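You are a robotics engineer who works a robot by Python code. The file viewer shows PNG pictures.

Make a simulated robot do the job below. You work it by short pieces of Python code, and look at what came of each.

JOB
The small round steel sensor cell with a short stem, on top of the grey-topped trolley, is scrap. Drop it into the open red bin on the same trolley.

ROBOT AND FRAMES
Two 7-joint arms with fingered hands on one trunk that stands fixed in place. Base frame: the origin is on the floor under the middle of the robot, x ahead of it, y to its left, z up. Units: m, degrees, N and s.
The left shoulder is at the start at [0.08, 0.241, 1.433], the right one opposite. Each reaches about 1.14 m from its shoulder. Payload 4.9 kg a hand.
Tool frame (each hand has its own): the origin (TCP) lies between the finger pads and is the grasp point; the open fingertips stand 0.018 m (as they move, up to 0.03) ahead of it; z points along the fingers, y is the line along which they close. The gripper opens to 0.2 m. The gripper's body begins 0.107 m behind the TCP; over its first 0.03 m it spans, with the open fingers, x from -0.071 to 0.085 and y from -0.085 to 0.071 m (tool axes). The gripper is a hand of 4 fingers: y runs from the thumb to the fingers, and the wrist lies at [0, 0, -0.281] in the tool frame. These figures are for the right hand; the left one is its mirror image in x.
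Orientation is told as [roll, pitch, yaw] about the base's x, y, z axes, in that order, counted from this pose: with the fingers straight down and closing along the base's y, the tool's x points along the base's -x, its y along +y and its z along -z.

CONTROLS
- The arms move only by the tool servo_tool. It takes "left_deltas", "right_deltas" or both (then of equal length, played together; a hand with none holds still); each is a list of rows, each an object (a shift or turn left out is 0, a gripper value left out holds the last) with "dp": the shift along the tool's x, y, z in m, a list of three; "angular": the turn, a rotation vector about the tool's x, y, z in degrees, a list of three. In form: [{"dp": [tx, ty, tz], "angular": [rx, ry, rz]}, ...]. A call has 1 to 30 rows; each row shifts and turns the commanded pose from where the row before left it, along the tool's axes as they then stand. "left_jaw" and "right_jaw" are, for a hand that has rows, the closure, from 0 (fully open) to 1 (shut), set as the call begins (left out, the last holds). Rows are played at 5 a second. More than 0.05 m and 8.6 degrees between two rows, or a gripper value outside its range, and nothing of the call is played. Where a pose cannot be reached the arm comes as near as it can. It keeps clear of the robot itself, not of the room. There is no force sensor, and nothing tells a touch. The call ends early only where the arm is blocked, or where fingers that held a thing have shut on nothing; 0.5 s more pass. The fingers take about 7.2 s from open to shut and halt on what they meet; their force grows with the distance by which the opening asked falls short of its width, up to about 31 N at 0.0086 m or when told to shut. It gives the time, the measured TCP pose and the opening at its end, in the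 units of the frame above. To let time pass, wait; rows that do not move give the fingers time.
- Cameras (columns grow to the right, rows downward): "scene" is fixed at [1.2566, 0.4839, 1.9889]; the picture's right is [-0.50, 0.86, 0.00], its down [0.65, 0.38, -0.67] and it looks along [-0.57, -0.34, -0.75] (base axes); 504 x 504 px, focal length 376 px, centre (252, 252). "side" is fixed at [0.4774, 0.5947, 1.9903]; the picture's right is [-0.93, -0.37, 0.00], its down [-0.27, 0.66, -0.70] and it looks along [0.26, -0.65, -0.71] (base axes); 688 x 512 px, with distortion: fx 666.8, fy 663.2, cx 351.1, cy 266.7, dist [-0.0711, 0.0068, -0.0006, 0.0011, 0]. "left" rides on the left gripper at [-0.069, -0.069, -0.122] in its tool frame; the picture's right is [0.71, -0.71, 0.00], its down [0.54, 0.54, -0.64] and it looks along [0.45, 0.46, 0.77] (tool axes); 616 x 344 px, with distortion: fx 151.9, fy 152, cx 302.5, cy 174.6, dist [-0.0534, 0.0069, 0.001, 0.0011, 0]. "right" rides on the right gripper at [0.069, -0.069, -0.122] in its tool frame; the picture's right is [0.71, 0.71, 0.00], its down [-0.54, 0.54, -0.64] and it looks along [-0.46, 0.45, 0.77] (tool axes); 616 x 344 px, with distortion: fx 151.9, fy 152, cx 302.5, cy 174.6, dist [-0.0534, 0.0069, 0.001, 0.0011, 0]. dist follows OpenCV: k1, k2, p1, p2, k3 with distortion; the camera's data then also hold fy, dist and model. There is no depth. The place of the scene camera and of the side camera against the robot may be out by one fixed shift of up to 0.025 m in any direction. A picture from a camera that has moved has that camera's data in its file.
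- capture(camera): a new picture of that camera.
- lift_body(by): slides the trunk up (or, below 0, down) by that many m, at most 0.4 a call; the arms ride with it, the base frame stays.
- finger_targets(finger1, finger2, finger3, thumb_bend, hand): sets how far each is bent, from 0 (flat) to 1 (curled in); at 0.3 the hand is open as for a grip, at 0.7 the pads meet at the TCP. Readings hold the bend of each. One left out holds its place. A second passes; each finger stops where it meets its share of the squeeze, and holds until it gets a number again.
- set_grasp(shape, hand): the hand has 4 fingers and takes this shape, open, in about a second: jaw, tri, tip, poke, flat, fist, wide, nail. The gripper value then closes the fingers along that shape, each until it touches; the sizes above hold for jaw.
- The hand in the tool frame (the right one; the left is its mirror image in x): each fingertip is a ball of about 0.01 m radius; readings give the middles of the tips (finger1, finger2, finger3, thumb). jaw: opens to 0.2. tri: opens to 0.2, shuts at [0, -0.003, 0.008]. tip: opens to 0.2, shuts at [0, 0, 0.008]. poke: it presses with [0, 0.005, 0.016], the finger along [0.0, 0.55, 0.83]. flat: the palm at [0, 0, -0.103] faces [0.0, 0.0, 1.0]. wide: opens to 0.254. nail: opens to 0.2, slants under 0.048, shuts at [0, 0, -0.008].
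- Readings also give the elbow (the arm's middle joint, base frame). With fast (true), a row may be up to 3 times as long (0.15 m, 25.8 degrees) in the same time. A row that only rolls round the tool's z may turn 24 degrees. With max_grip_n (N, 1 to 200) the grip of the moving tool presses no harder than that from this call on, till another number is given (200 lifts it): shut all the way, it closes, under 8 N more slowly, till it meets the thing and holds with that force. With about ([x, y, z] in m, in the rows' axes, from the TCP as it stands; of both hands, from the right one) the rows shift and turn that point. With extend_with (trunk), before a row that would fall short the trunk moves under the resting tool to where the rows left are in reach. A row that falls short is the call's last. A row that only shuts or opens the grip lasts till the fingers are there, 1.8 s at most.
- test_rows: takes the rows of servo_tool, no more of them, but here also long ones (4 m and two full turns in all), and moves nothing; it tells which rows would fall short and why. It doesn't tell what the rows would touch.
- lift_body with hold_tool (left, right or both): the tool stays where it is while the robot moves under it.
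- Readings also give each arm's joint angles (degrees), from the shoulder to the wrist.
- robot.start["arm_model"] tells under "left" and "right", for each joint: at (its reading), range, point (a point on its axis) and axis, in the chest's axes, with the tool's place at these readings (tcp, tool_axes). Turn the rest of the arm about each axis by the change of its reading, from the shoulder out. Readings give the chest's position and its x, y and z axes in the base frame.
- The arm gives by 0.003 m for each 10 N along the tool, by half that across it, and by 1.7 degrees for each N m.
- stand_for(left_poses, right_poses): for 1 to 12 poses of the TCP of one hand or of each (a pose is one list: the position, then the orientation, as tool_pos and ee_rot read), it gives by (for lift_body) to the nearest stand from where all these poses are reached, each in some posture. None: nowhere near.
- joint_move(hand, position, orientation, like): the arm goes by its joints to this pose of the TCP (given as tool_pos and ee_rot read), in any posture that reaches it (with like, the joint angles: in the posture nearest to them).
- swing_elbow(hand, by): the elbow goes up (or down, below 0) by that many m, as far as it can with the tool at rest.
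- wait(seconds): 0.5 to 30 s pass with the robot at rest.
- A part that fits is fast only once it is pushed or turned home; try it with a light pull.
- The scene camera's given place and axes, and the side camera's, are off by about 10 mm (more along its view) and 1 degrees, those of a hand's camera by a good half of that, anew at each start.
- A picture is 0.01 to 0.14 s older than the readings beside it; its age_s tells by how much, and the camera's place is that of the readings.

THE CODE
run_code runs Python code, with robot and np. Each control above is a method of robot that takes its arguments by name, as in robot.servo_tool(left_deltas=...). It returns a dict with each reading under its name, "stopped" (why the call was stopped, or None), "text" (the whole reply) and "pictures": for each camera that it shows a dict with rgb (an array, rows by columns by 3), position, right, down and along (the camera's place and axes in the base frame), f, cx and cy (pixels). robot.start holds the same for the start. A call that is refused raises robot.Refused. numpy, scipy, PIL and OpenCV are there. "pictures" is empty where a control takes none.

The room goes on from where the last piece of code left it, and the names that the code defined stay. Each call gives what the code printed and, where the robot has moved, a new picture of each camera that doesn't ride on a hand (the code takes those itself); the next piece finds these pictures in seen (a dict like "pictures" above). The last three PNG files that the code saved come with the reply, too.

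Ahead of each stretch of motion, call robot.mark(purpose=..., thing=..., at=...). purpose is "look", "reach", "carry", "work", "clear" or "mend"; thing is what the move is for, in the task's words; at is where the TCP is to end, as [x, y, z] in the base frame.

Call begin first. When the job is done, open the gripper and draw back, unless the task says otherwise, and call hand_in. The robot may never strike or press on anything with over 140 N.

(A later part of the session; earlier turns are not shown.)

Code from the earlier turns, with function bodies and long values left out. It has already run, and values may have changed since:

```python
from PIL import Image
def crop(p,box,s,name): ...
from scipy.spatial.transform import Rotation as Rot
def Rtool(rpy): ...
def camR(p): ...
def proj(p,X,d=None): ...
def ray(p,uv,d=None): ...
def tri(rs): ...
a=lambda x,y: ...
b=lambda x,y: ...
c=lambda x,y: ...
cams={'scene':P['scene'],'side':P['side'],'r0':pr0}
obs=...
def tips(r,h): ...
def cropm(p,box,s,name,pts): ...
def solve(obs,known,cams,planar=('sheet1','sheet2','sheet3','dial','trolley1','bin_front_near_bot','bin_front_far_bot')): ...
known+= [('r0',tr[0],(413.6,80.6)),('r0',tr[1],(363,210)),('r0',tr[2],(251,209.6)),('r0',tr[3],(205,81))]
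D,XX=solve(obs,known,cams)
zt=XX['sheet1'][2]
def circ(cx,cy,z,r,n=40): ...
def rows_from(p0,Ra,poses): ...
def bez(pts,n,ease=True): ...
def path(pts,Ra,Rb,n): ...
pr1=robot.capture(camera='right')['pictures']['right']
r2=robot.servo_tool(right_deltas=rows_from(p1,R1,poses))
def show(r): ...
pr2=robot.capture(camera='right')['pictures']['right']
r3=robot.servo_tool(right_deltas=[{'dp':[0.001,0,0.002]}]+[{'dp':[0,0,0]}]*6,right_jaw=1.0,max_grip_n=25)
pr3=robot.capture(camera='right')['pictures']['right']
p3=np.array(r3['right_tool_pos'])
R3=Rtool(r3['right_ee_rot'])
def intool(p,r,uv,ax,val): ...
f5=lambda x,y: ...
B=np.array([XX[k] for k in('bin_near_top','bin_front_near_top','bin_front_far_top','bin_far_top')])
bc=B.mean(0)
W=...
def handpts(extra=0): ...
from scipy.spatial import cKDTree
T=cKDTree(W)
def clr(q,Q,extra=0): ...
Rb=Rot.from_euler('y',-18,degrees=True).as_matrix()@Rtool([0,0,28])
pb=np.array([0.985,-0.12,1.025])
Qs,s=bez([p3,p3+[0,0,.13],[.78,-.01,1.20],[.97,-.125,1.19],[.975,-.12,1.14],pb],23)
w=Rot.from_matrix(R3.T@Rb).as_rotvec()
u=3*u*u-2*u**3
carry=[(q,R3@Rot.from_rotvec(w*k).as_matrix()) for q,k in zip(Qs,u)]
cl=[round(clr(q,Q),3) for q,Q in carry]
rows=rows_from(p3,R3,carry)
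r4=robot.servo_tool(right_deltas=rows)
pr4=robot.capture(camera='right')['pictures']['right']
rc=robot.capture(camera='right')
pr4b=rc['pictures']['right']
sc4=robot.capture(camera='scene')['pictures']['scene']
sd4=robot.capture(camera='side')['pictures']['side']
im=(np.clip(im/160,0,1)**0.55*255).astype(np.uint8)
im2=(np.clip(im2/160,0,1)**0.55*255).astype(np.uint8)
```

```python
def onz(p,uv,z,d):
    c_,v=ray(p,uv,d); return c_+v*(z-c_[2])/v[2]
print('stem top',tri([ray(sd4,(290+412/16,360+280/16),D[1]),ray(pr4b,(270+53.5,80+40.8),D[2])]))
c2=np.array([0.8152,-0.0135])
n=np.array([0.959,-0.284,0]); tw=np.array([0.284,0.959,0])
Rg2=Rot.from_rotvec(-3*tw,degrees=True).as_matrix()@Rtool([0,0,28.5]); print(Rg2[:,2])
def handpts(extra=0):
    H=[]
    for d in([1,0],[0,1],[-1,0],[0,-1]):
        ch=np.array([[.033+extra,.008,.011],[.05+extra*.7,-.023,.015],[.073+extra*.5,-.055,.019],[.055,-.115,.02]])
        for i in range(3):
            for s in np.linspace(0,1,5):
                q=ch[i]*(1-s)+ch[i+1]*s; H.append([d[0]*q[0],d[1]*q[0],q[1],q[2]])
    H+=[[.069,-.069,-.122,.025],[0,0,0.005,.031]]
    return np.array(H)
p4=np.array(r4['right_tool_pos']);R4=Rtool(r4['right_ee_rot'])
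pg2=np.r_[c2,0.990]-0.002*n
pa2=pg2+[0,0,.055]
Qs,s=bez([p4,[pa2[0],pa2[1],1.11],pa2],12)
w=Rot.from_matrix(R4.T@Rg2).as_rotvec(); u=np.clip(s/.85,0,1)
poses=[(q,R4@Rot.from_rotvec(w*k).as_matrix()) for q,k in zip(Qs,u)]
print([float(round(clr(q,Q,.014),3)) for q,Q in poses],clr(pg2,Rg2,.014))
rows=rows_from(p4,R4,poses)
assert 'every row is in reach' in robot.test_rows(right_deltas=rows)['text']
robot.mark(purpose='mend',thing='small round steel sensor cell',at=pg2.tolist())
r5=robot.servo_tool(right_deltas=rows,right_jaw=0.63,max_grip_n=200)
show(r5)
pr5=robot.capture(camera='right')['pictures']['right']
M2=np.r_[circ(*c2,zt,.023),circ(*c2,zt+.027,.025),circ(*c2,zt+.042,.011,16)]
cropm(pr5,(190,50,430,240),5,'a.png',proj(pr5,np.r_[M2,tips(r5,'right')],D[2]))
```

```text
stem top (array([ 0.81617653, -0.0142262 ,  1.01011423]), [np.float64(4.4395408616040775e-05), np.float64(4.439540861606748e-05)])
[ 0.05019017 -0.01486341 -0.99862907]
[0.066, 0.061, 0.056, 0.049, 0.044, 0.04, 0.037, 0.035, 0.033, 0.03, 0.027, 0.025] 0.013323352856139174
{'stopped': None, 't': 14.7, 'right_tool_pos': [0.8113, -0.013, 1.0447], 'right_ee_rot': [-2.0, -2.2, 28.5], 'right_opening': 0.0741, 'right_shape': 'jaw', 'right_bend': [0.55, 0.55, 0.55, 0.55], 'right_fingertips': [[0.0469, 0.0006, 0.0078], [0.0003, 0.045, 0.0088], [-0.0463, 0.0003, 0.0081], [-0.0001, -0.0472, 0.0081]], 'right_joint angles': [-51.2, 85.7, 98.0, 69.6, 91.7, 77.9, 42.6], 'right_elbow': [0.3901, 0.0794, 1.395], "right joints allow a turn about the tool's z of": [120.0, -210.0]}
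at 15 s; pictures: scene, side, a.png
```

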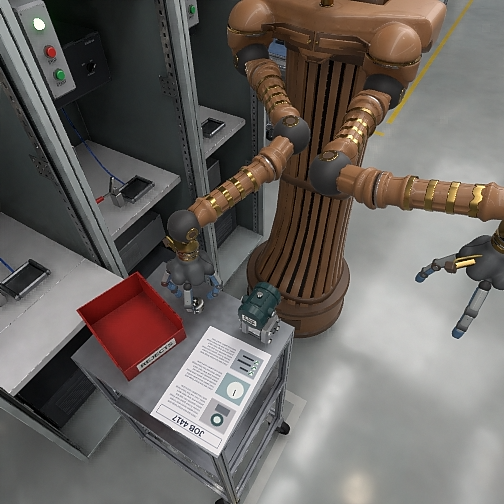

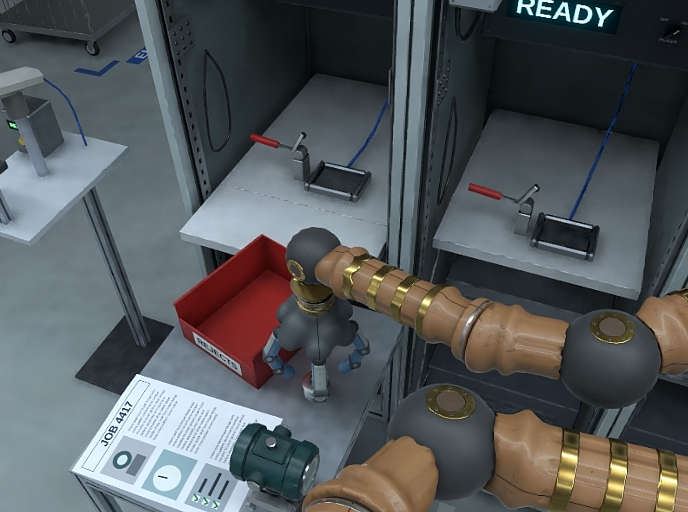

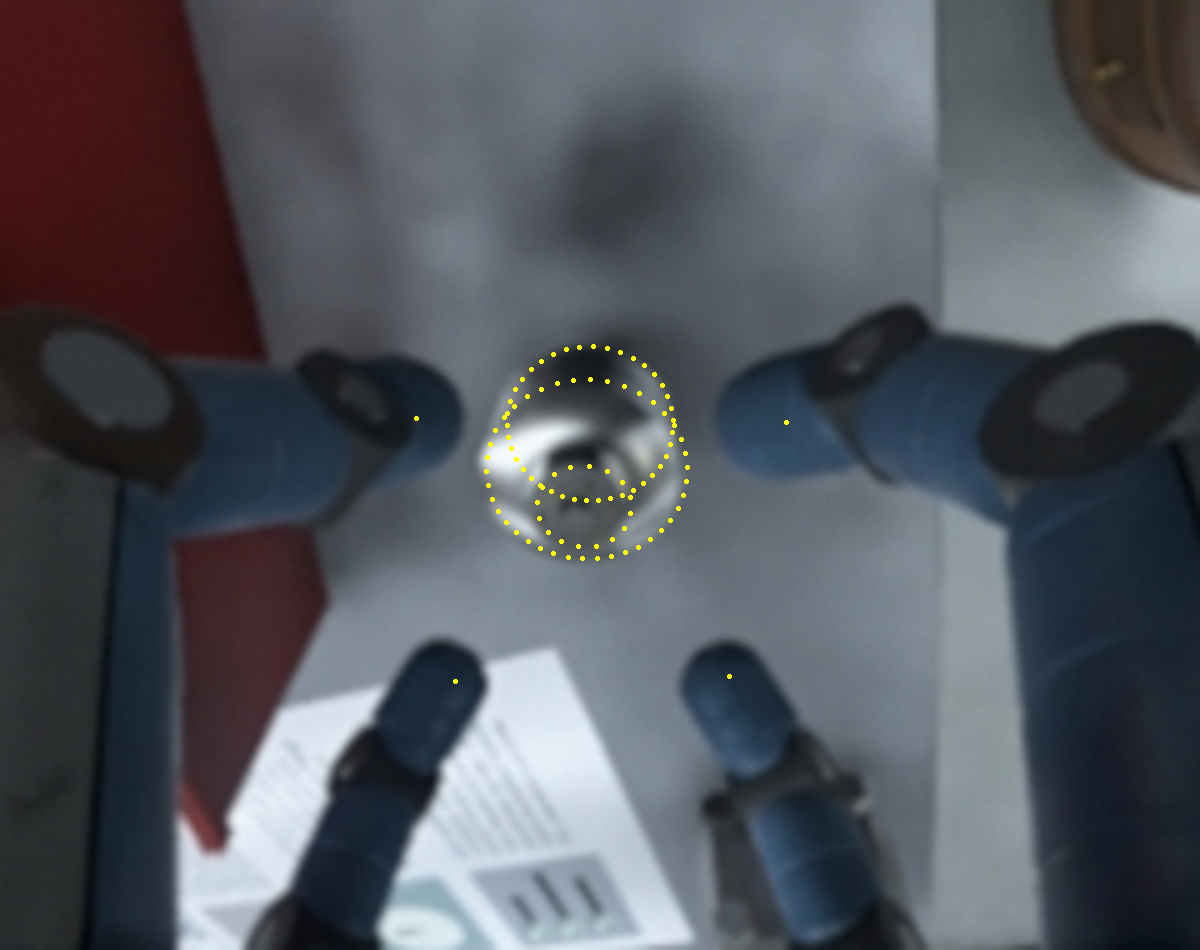

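```python
p5=np.array(r5['right_tool_pos']);R5=Rtool(r5['right_ee_rot'])
d=np.array([0.0022,-0.001,-0.0545])
poses=path([p5,p5+d],R5,R5,6)
robot.mark(purpose='mend',thing='small round steel sensor cell',at=(p5+d).tolist())
r6=robot.servo_tool(right_deltas=rows_from(p5,R5,poses))
show(r6); print(tips(r6,'right'))
pr6=robot.capture(camera='right')['pictures']['right']
cropm(pr6,(130,30,470,260),4,'a.png',proj(pr6,np.r_[M2,tips(r6,'right')],D[2]))
sd6=robot.capture(camera='side')['pictures']['side']; crop(sd6,(240,310,390,430),8,'b.png')
```

```text
{'stopped': None, 't': 16.2, 'right_tool_pos': [0.8138, -0.0146, 0.9909], 'right_ee_rot': [-2.0, -1.9, 28.6], 'right_opening': 0.0743, 'right_shape': 'jaw', 'right_bend': [0.55, 0.55, 0.55, 0.55], 'right_fingertips': [[0.0469, 0.0006, 0.0078], [0.0003, 0.045, 0.0088], [-0.0463, 0.0003, 0.0081], [-0.0001, -0.0472, 0.0081]], 'right_joint angles': [-49.8, 82.2, 100.1, 66.5, 93.6, 74.6, 43.7], 'right_elbow': [0.3977, 0.0687, 1.3654], "right joints allow a turn about the tool's z of": [120.0, -220.0]}
[[ 0.77271603 -0.03662679  0.98153313]
 [ 0.79245748  0.0246365   0.98053064]
 [ 0.85465601  0.00769493  0.98433401]
 [ 0.83679126 -0.05611357  0.98445905]]
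at 16 s; pictures: scene, side, a.png, b.png
```

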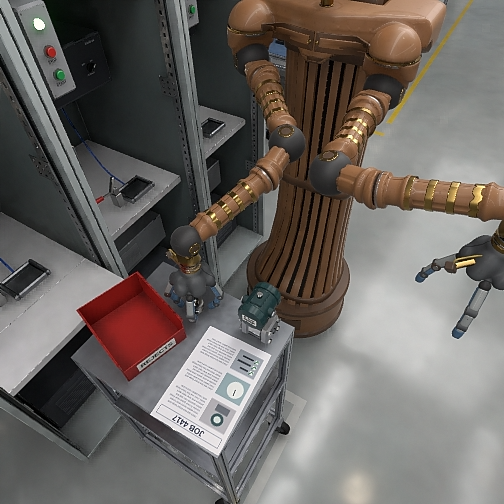

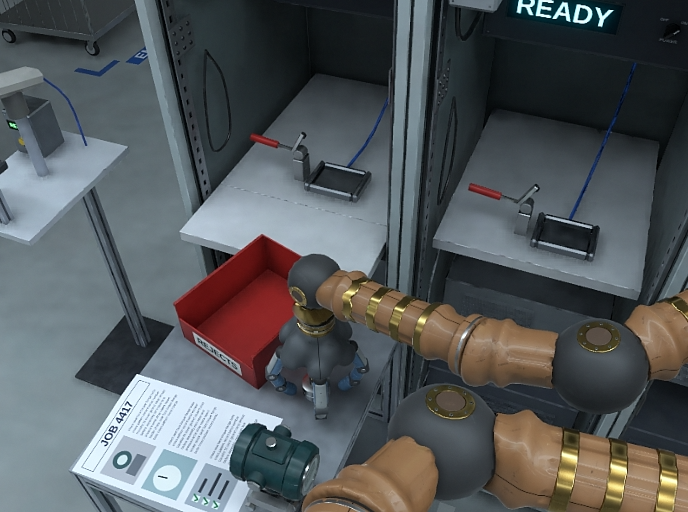

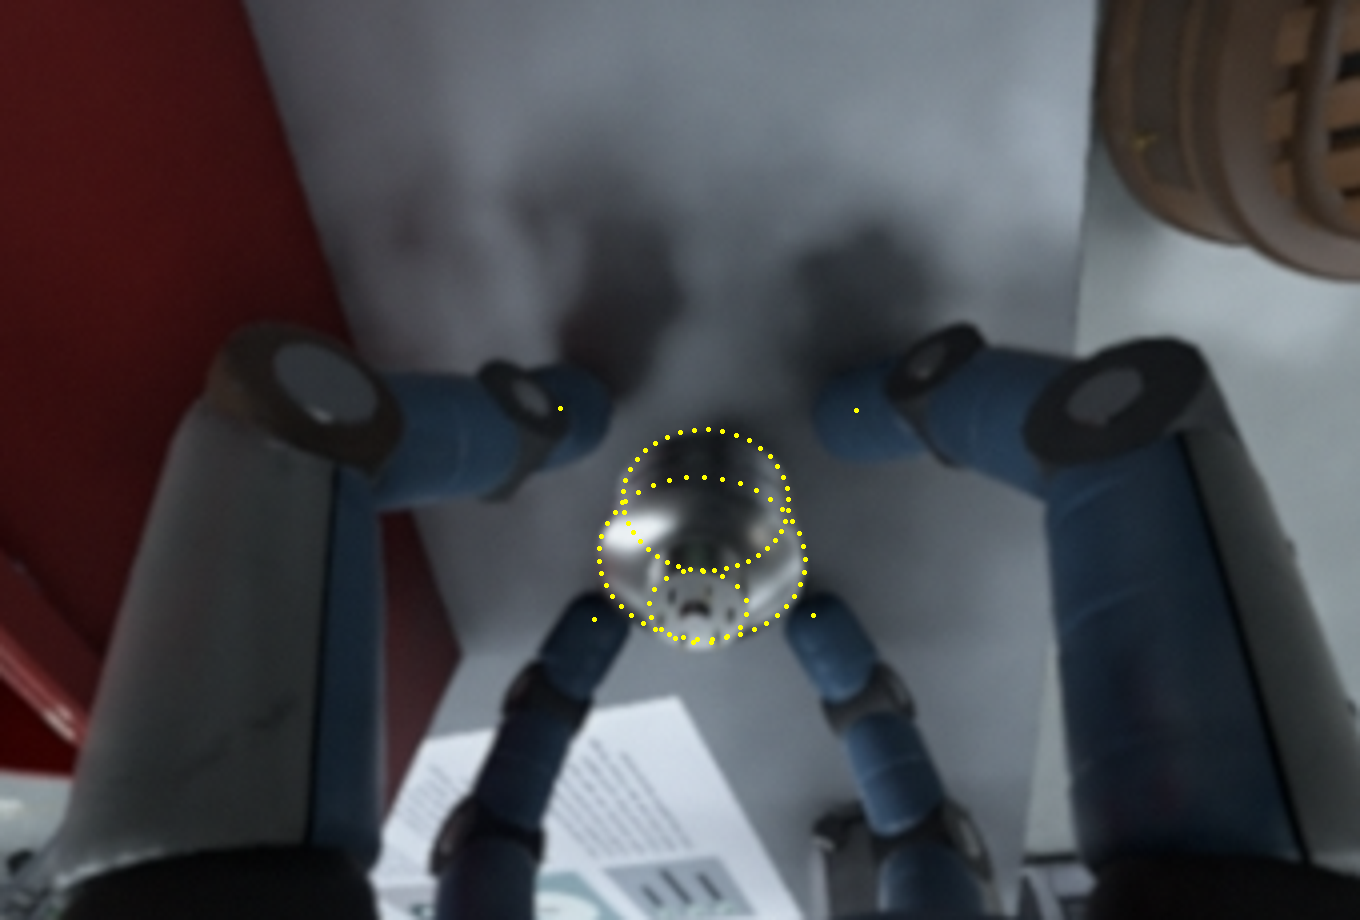

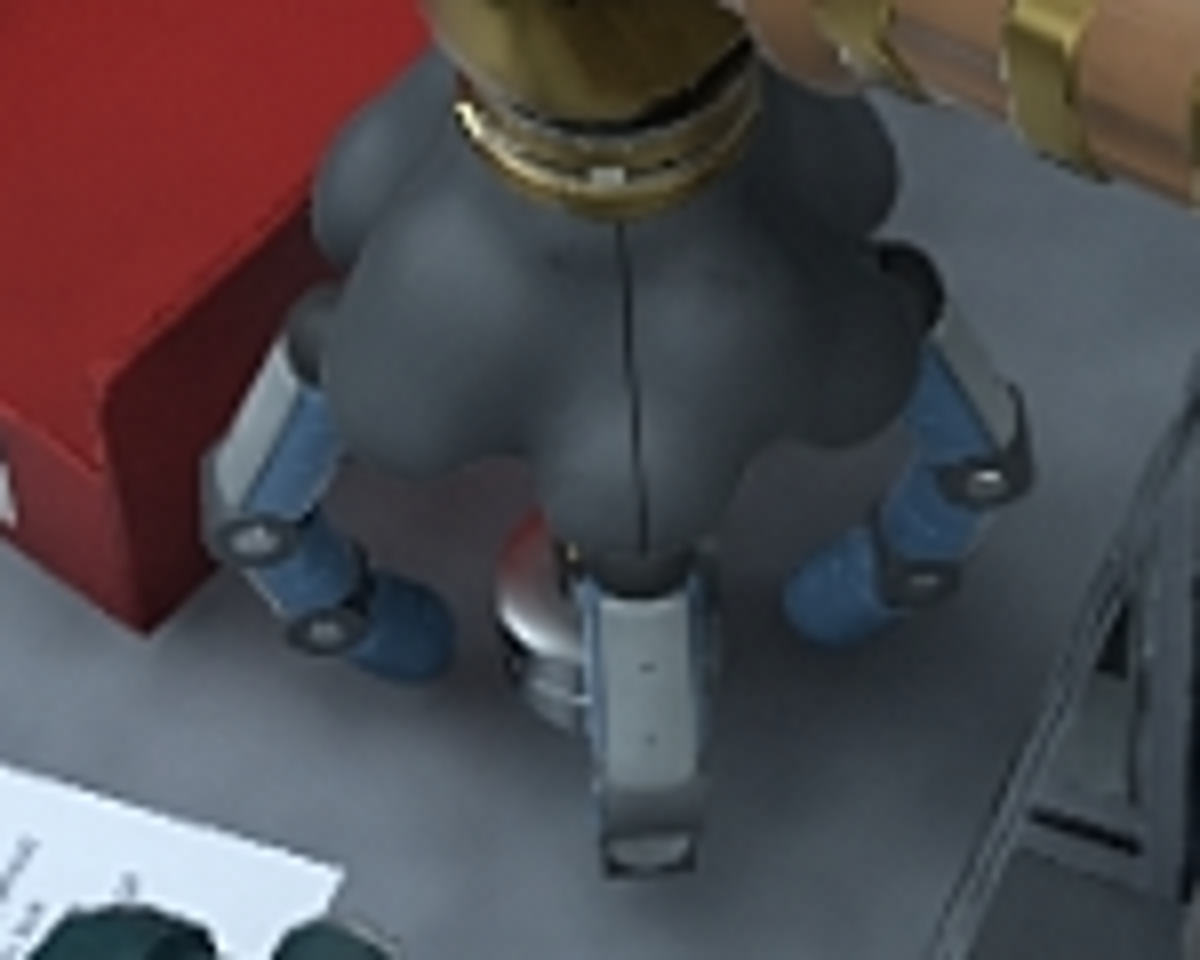

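```python
cams.update({'r1':pr1,'r2':pr2,'r3':pr3,'r4':pr4b,'r5':pr5,'r6':pr6})
g=lambda x,y:(130+x/4,30+y/4)
obs['sheet1'].update({'r1':f5(511,637),'r2':f5(519,785),'r3':f5(516,790),'r5':f5(555,648),'r6':g(677,696)})
obs['bin_front_near_bot'].update({'r1':f5(320,680),'r2':f5(284,822),'r5':f5(329,603),'r6':g(462,655)})
obs['bin_far_top']['r4']=(185/2,153/2)
obs['stem2']={'side':(290+412/16,360+280/16),'r4':(323.5,120.8),'r5':f5(580,502),'r6':g(697,610)}
t6=tips(r6,'right')
kn=known+[('side',t6[2],(240+410/8,310+638/8)),('side',t6[0],(240+830/8,310+600/8))]
D2,XX2=solve(obs,kn,cams)
print(proj(sd6,t6,D[1]),kn[-2][2],kn[-1][2])
```

```text
cost 25.006748050681285 162
[[-0.0179  0.01   -0.0186  0.0147  0.0101  0.0013]
 [-0.018  -0.0136  0.0099  0.0097  0.004  -0.0084]
 [-0.0049  0.0035  0.0039 -0.0037  0.0107 -0.003 ]]
bin_far_top [ 1.0416 -0.2613  1.0666] [0.0015 0.0016 0.0018]
bin_near_top [ 0.8463 -0.2047  1.0679] [0.0012 0.0014 0.0019]
bin_front_near_top [0.9142 0.0228 1.0699] [0.0011 0.0014 0.002 ]
bin_front_far_top [ 1.1091 -0.0346  1.0672] [0.0014 0.0017 0.002 ]
bin_front_near_bot [0.9159 0.0227 0.9709] [0.001  0.0009 0.0013]
bin_front_far_bot [ 1.1066 -0.0328  0.9705] [0.0016 0.0015 0.0017]
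sheet1 [0.8477 0.0616 0.9705] [0.0009 0.0008 0.0013]
sheet2 [1.144  0.0763 0.9705] [0.0016 0.0015 0.0016]
sheet3 [1.1345 0.2859 0.9705] [0.0017 0.0015 0.0016]
trolley1 [ 0.7207 -0.2279  0.9706] [0.0013 0.0014 0.0016]
cell [0.7655 0.0123 0.987 ] [0.0017 0.0022 0.0035]
tx_knob [0.7826 0.198  1.1608] [0.0014 0.0016 0.0025]
dial [1.0661 0.2355 0.9705] [0.0015 0.0014 0.0016]
tx_port [0.7898 0.1438 1.113 ] [0.0024 0.0035 0.0066]
stem2 [ 0.8153 -0.0148  1.0126] [0.0009 0.0009 0.0015]
[[343.51556801 384.31155918]
 [319.97721757 408.16620266]
 [291.90794449 388.55228936]
 [315.36380169 364.61695202]] (291.25, 389.75) (343.75, 385.0)
at 16 s; pictures: none, as the robot has not moved
```

```python
robot.mark(purpose='mend',thing='small round steel sensor cell',at=r6['right_tool_pos'])
r7=robot.servo_tool(right_deltas=[{'dp':[0,0,0]}]*11,right_jaw=1.0,max_grip_n=200)
show(r7); print(r7['text'].split('\n')[-3:])
pr7=robot.capture(camera='right')['pictures']['right']
def gam(p): 
    im=p['rgb'][100:210,245:375].astype(float); return (np.clip(im/180,0,1)**0.6*255).astype(np.uint8)
def pair(*ps,s=5): 
    im=np.hstack([gam(p) for p in ps]); Image.fromarray(im).resize((im.shape[1]*s,im.shape[0]*s),Image.BICUBIC).save('a.png')
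pair(pr3,pr7)
```

```text
{'stopped': None, 't': 20.8, 'right_tool_pos': [0.8146, -0.0144, 0.9888], 'right_ee_rot': [-1.9, -2.1, 28.6], 'right_opening': 0.0475, 'right_shape': 'jaw', 'right_bend': [0.63, 0.62, 0.61, 0.6], 'right_fingertips': [[0.0283, -0.0003, 0.0074], [0.0003, 0.0299, 0.0068], [-0.034, 0.0003, 0.0076], [-0.0002, -0.0317, 0.0065]], 'right_joint angles': [-49.7, 82.1, 100.2, 66.3, 93.7, 74.5, 43.7], 'right_elbow': [0.3974, 0.07, 1.3648], "right joints allow a turn about the tool's z of": [120.0, -220.0]}
['trunk travel left (down, up): [-0.452, 0.388]', 'chest position: [0.0086, 0.0025, 1.4343]', 'chest axes: [[1.0, 0.0, -0.0057], [0.0, 1.0, -0.0023], [0.0057, 0.0023, 1.0]]']
at 21 s; pictures: scene, side, a.png
```

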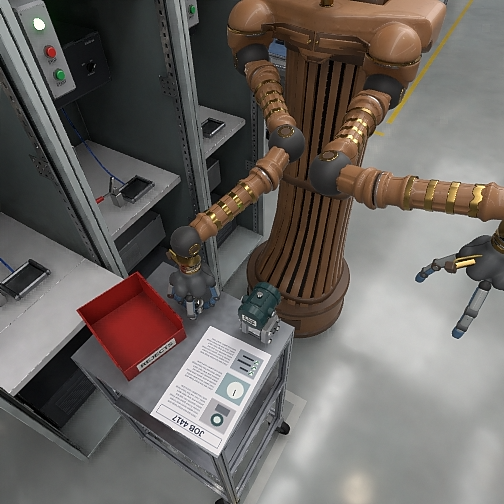

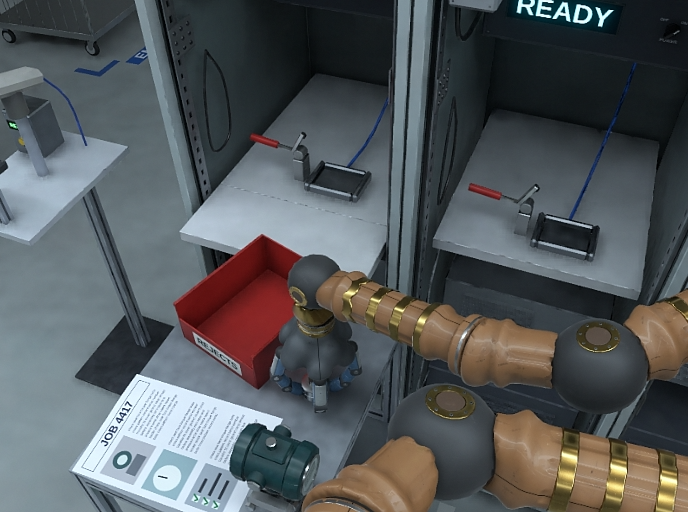

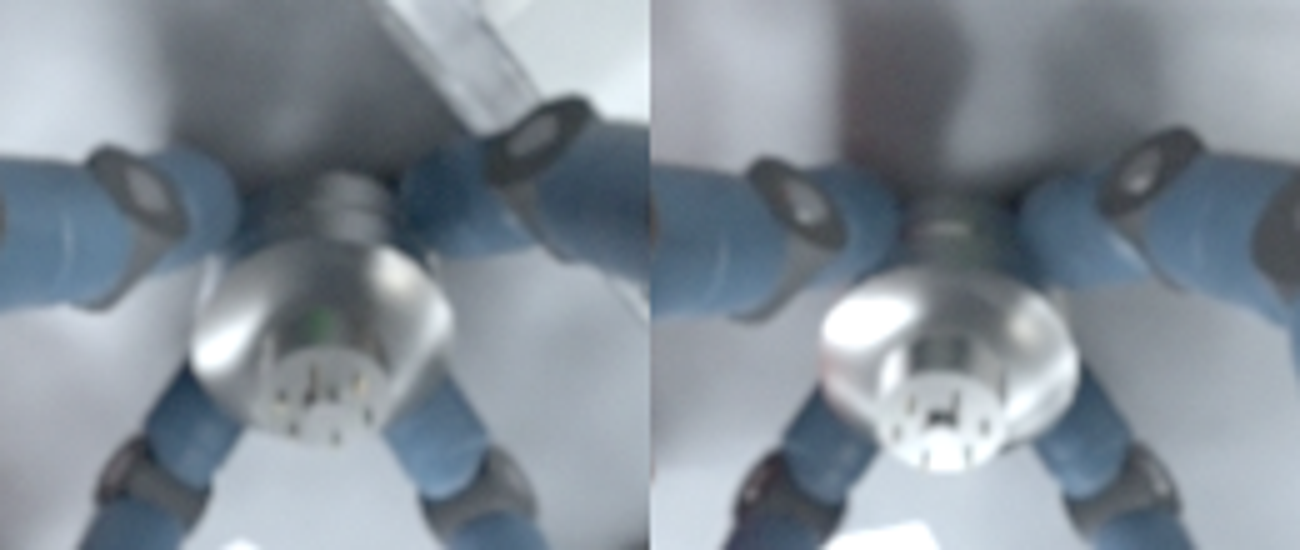

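```python
p7=np.array(r7['right_tool_pos']);R7=Rtool(r7['right_ee_rot'])
poses=[(p7+[0,0,z],R7) for z in(.004,.011,.019,.027,.035)]
robot.mark(purpose='carry',thing='small round steel sensor cell',at=pb.tolist())
r8=robot.servo_tool(right_deltas=rows_from(p7,R7,poses))
show(r8)
pr8=robot.capture(camera='right')['pictures']['right']
pair(pr7,pr8)
```

```text
{'stopped': None, 't': 22.3, 'right_tool_pos': [0.8141, -0.0138, 1.0258], 'right_ee_rot': [-1.9, -2.1, 28.6], 'right_opening': 0.0475, 'right_shape': 'jaw', 'right_bend': [0.63, 0.62, 0.61, 0.6], 'right_fingertips': [[0.0283, -0.0003, 0.0074], [0.0003, 0.0299, 0.0068], [-0.0344, 0.0012, 0.0072], [-0.0002, -0.0317, 0.0065]], 'right_joint angles': [-50.6, 84.6, 99.0, 68.5, 92.2, 76.5, 42.8], 'right_elbow': [0.3935, 0.0758, 1.3874], "right joints allow a turn about the tool's z of": [120.0, -210.0]}
at 22 s; pictures: scene, side, a.png
```

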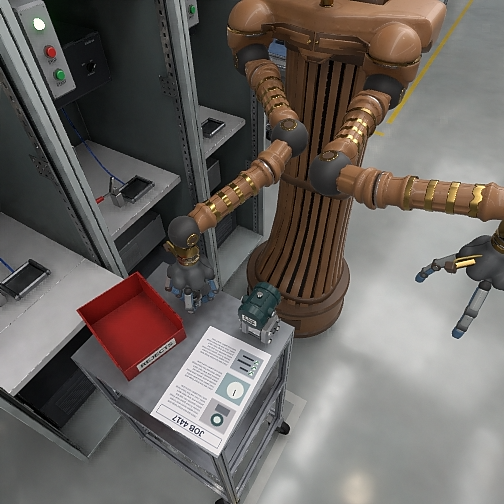

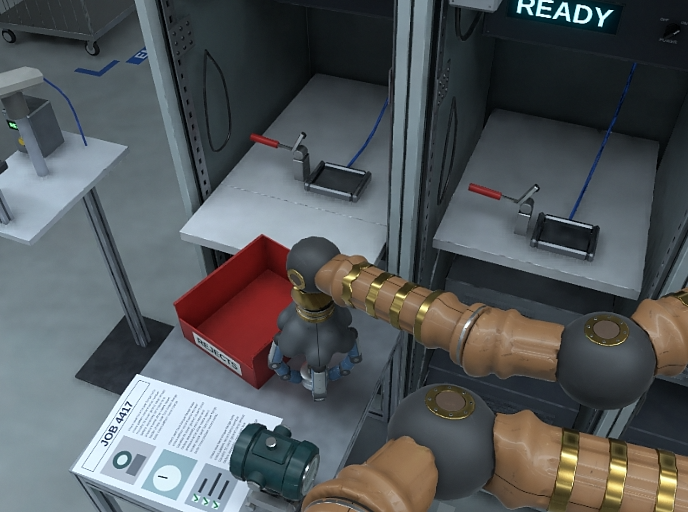

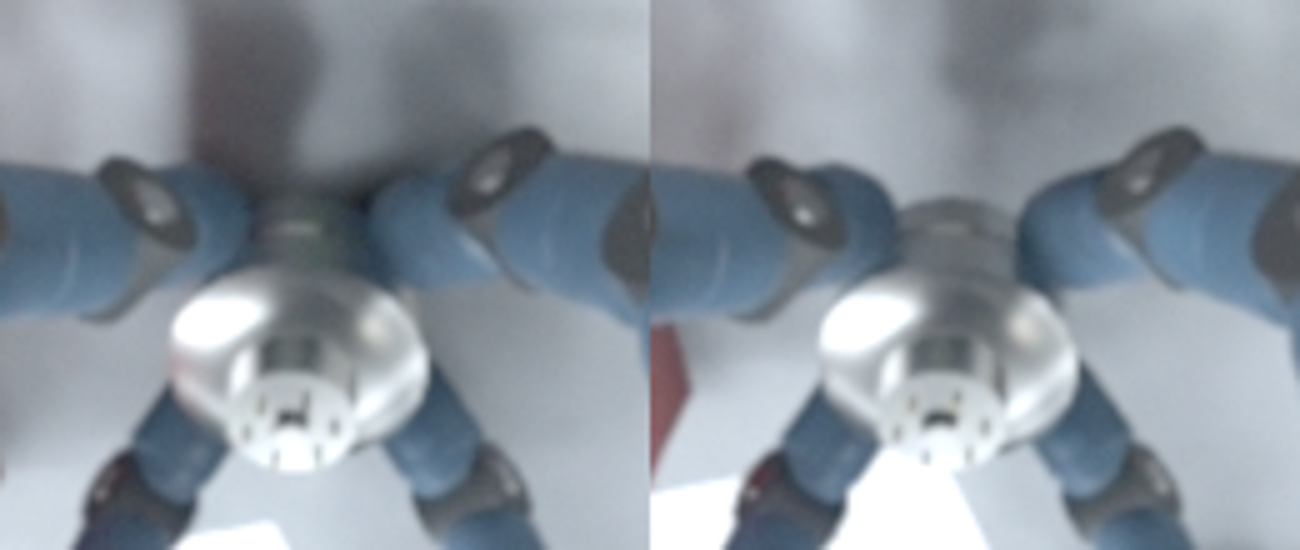

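```python
p8=np.array(r8['right_tool_pos']);R8=Rtool(r8['right_ee_rot'])
Rb=Rot.from_euler('y',-17,degrees=True).as_matrix()@Rtool([0,0,28.5])
pb=np.array([0.988,-0.121,1.025])
Qs,s=bez([p8,p8+[0,0,.10],[.825,-.028,1.175],[.98,-.125,1.165],[.982,-.121,1.12],pb],23)
w=Rot.from_matrix(R8.T@Rb).as_rotvec()
u=np.clip((s-.05)/.72,0,1); u=3*u*u-2*u**3
carry=[(q,R8@Rot.from_rotvec(w*k).as_matrix()) for q,k in zip(Qs,u)]
cl=[float(round(clr(q,Q),3)) for q,Q in carry]; print(cl,Qs[:,2].max()); assert min(cl)>.02
rows=rows_from(p8,R8,carry); print(max(np.linalg.norm(r['dp']) for r in rows))
t=robot.test_rows(right_deltas=rows)['text']; print(t); assert 'every row is in reach' in t
robot.mark(purpose='carry',thing='small round steel sensor cell',at=pb.tolist())
r9=robot.servo_tool(right_deltas=rows)
show(r9)
pr9=robot.capture(camera='right')['pictures']['right']
cropm(pr9,(0,0,616,344),2,'a.png',[])
```

```text
[0.022, 0.026, 0.031, 0.037, 0.042, 0.044, 0.044, 0.042, 0.04, 0.039, 0.04, 0.044, 0.05, 0.054, 0.058, 0.057, 0.05, 0.041, 0.034, 0.029, 0.028, 0.028, 0.028] 1.1459920661408594
0.021376389773146747
every row is in reach
right fingertips at the last pose, as now bent (base frame): [[0.966, -0.135, 1.012], [0.976, -0.095, 1.015], [1.018, -0.104, 1.028], [1.004, -0.149, 1.024]]
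{'stopped': None, 't': 28.0, 'right_tool_pos': [0.987, -0.12, 1.0247], 'right_ee_rot': [-8.5, -14.8, 29.6], 'right_opening': 0.0474, 'right_shape': 'jaw', 'right_bend': [0.63, 0.62, 0.61, 0.6], 'right_fingertips': [[0.0283, -0.0003, 0.0074], [0.0003, 0.0299, 0.0068], [-0.0331, 0.0009, 0.0073], [-0.0002, -0.0317, 0.0065]], 'right_joint angles': [-27.5, 82.0, 95.5, 39.6, 94.9, 63.4, 47.7], 'right_elbow': [0.492, -0.0745, 1.367], "right joints allow a turn about the tool's z of": [120.0, -220.0]}
at 28 s; pictures: scene, side, a.png
```

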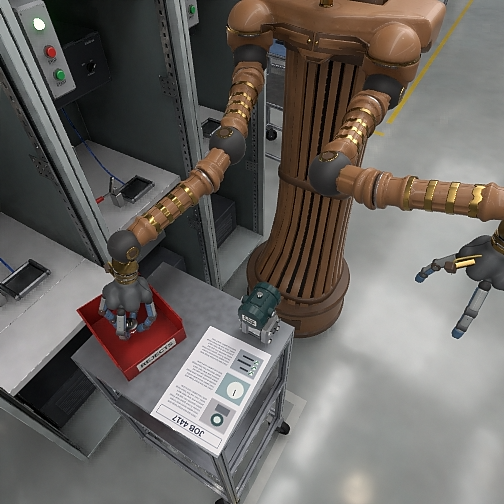

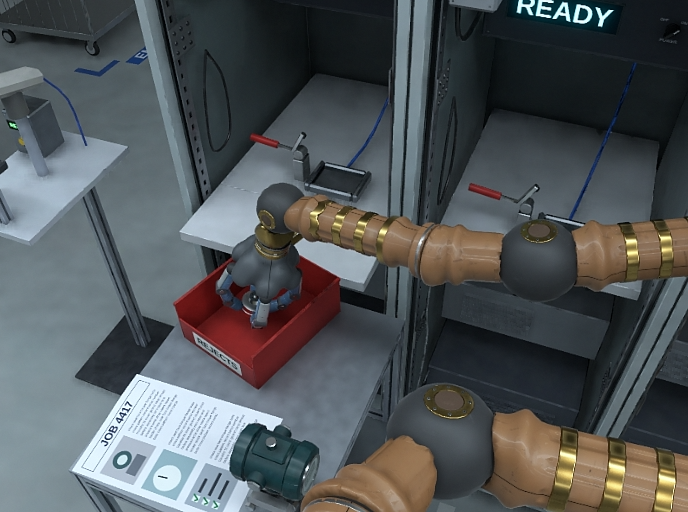

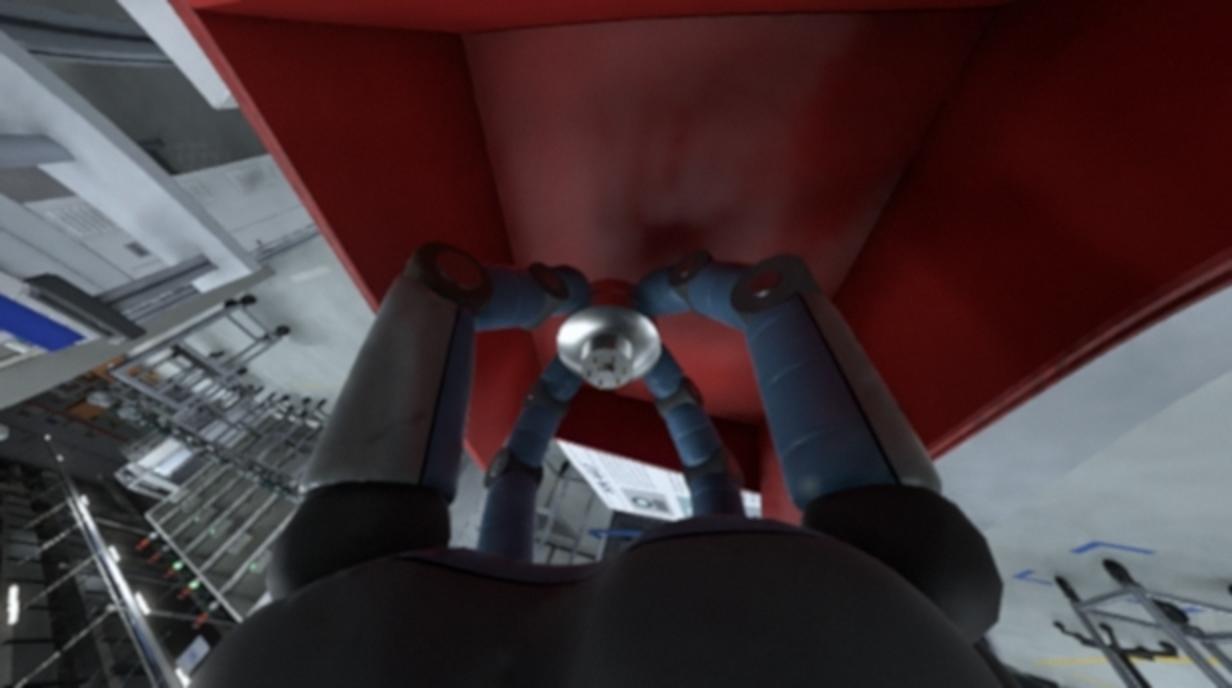

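```python
p9=np.array(r9['right_tool_pos']);R9=Rtool(r9['right_ee_rot'])
pe=np.array([0.90,-0.12,1.25])
print(clr(p9,R9,.015))
robot.mark(purpose='clear',thing='small round steel sensor cell',at=pe.tolist())
r10=robot.servo_tool(right_deltas=[{'dp':[0,0,0]}]*5,right_jaw=0.63)
show(r10)
pr10=robot.capture(camera='right')['pictures']['right']
cropm(pr10,(0,0,616,344),2,'a.png',[])
```

```text
0.021420731001247344
{'stopped': None, 't': 30.1, 'right_tool_pos': [0.9883, -0.1201, 1.0256], 'right_ee_rot': [-8.5, -14.9, 29.6], 'right_opening': 0.0732, 'right_shape': 'jaw', 'right_bend': [0.55, 0.55, 0.55, 0.55], 'right_fingertips': [[0.0476, -0.0001, 0.0078], [-0.0011, 0.0474, 0.0088], [-0.0463, -0.0004, 0.0086], [0.0008, -0.046, 0.0081]], 'right_joint angles': [-27.3, 82.0, 95.5, 39.3, 94.9, 63.4, 47.8], 'right_elbow': [0.4907, -0.0736, 1.3664], "right joints allow a turn about the tool's z of": [120.0, -220.0]}
at 30 s; pictures: scene, side, a.png
```

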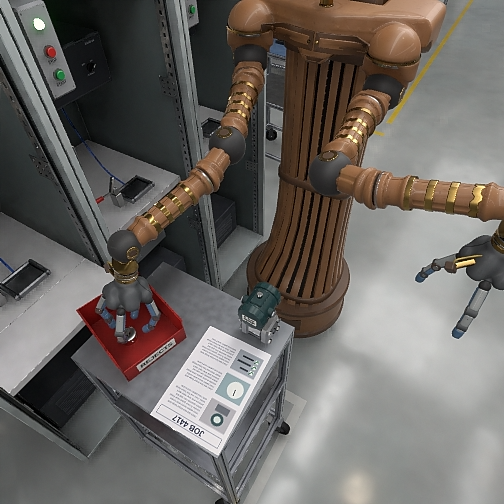

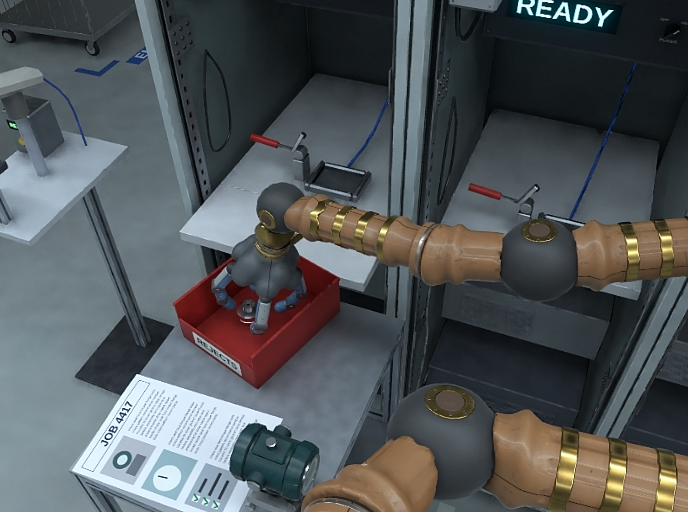

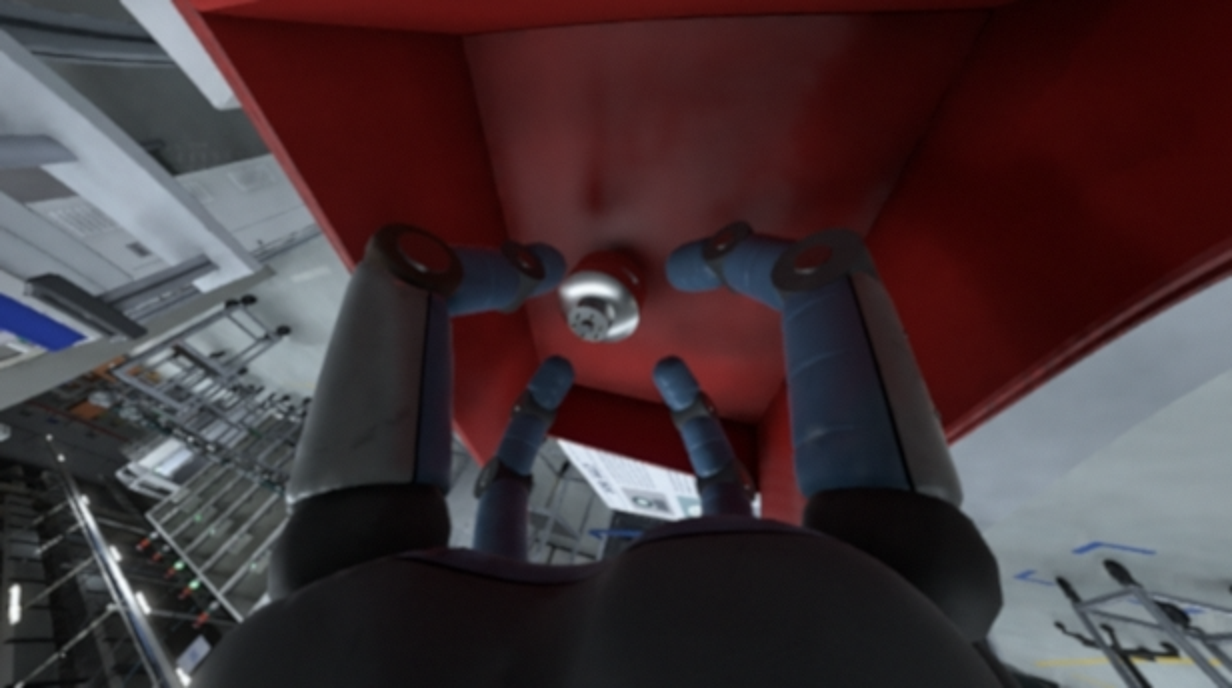

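```python
p10=np.array(r10['right_tool_pos']);R10=Rtool(r10['right_ee_rot'])
pe=np.array([0.87,-0.12,1.26])
poses=path([p10,p10+[0,0,.12],[.96,-.12,1.23],pe],R10,R10,13)
cl=[float(round(clr(q,Q,.014+.014*(.2*(i+1)+.25)),3)) for i,(q,Q) in enumerate(poses)]; print(cl); assert min(cl)>.012
rows=rows_from(p10,R10,poses)
t=robot.test_rows(right_deltas=rows)['text']; assert 'every row is in reach' in t,t
robot.mark(purpose='clear',thing='open red bin',at=pe.tolist())
r11=robot.servo_tool(right_deltas=rows,right_jaw=0.0)
show(r11)
```

```text
[0.021, 0.023, 0.031, 0.045, 0.058, 0.067, 0.082, 0.099, 0.116, 0.131, 0.144, 0.151, 0.154]
{'stopped': None, 't': 33.8, 'right_tool_pos': [0.8673, -0.122, 1.2582], 'right_ee_rot': [-8.5, -14.8, 29.6], 'right_opening': 0.1992, 'right_shape': 'jaw', 'right_bend': [0.3, 0.3, 0.3, 0.3], 'right_fingertips': [[0.1099, 0.0005, 0.0078], [-0.0003, 0.1095, 0.0076], [-0.1095, -0.0007, 0.0086], [-0.0003, -0.1109, 0.008]], 'right_joint angles': [-48.0, 98.6, 88.4, 79.7, 91.1, 78.3, 28.8], 'right_elbow': [0.4061, 0.0584, 1.505], "right joints allow a turn about the tool's z of": [140.0, -200.0]}
at 34 s; pictures: scene, side
```

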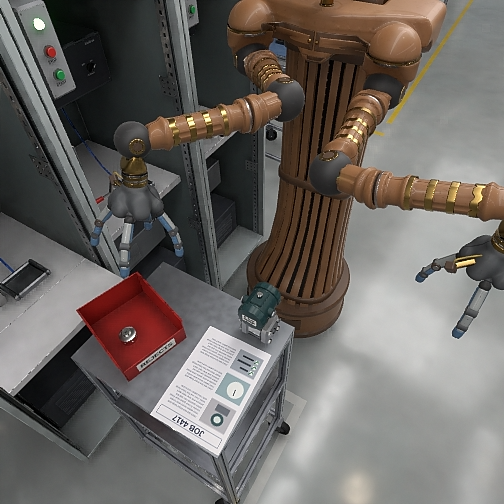

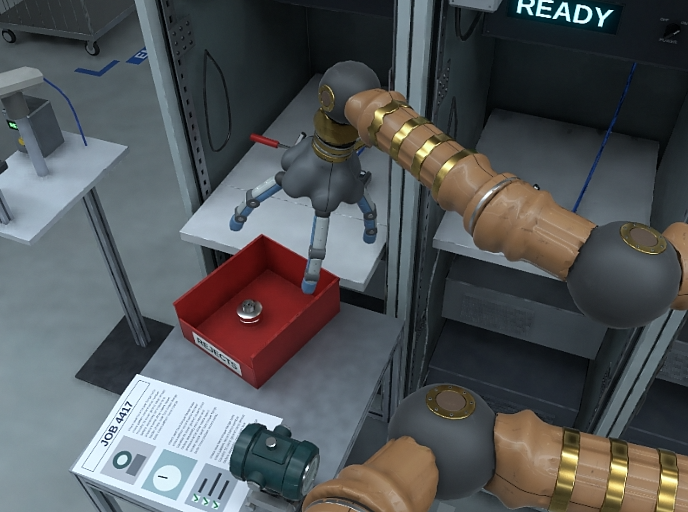

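Request:
hand_in()

```text
Handed in.
```

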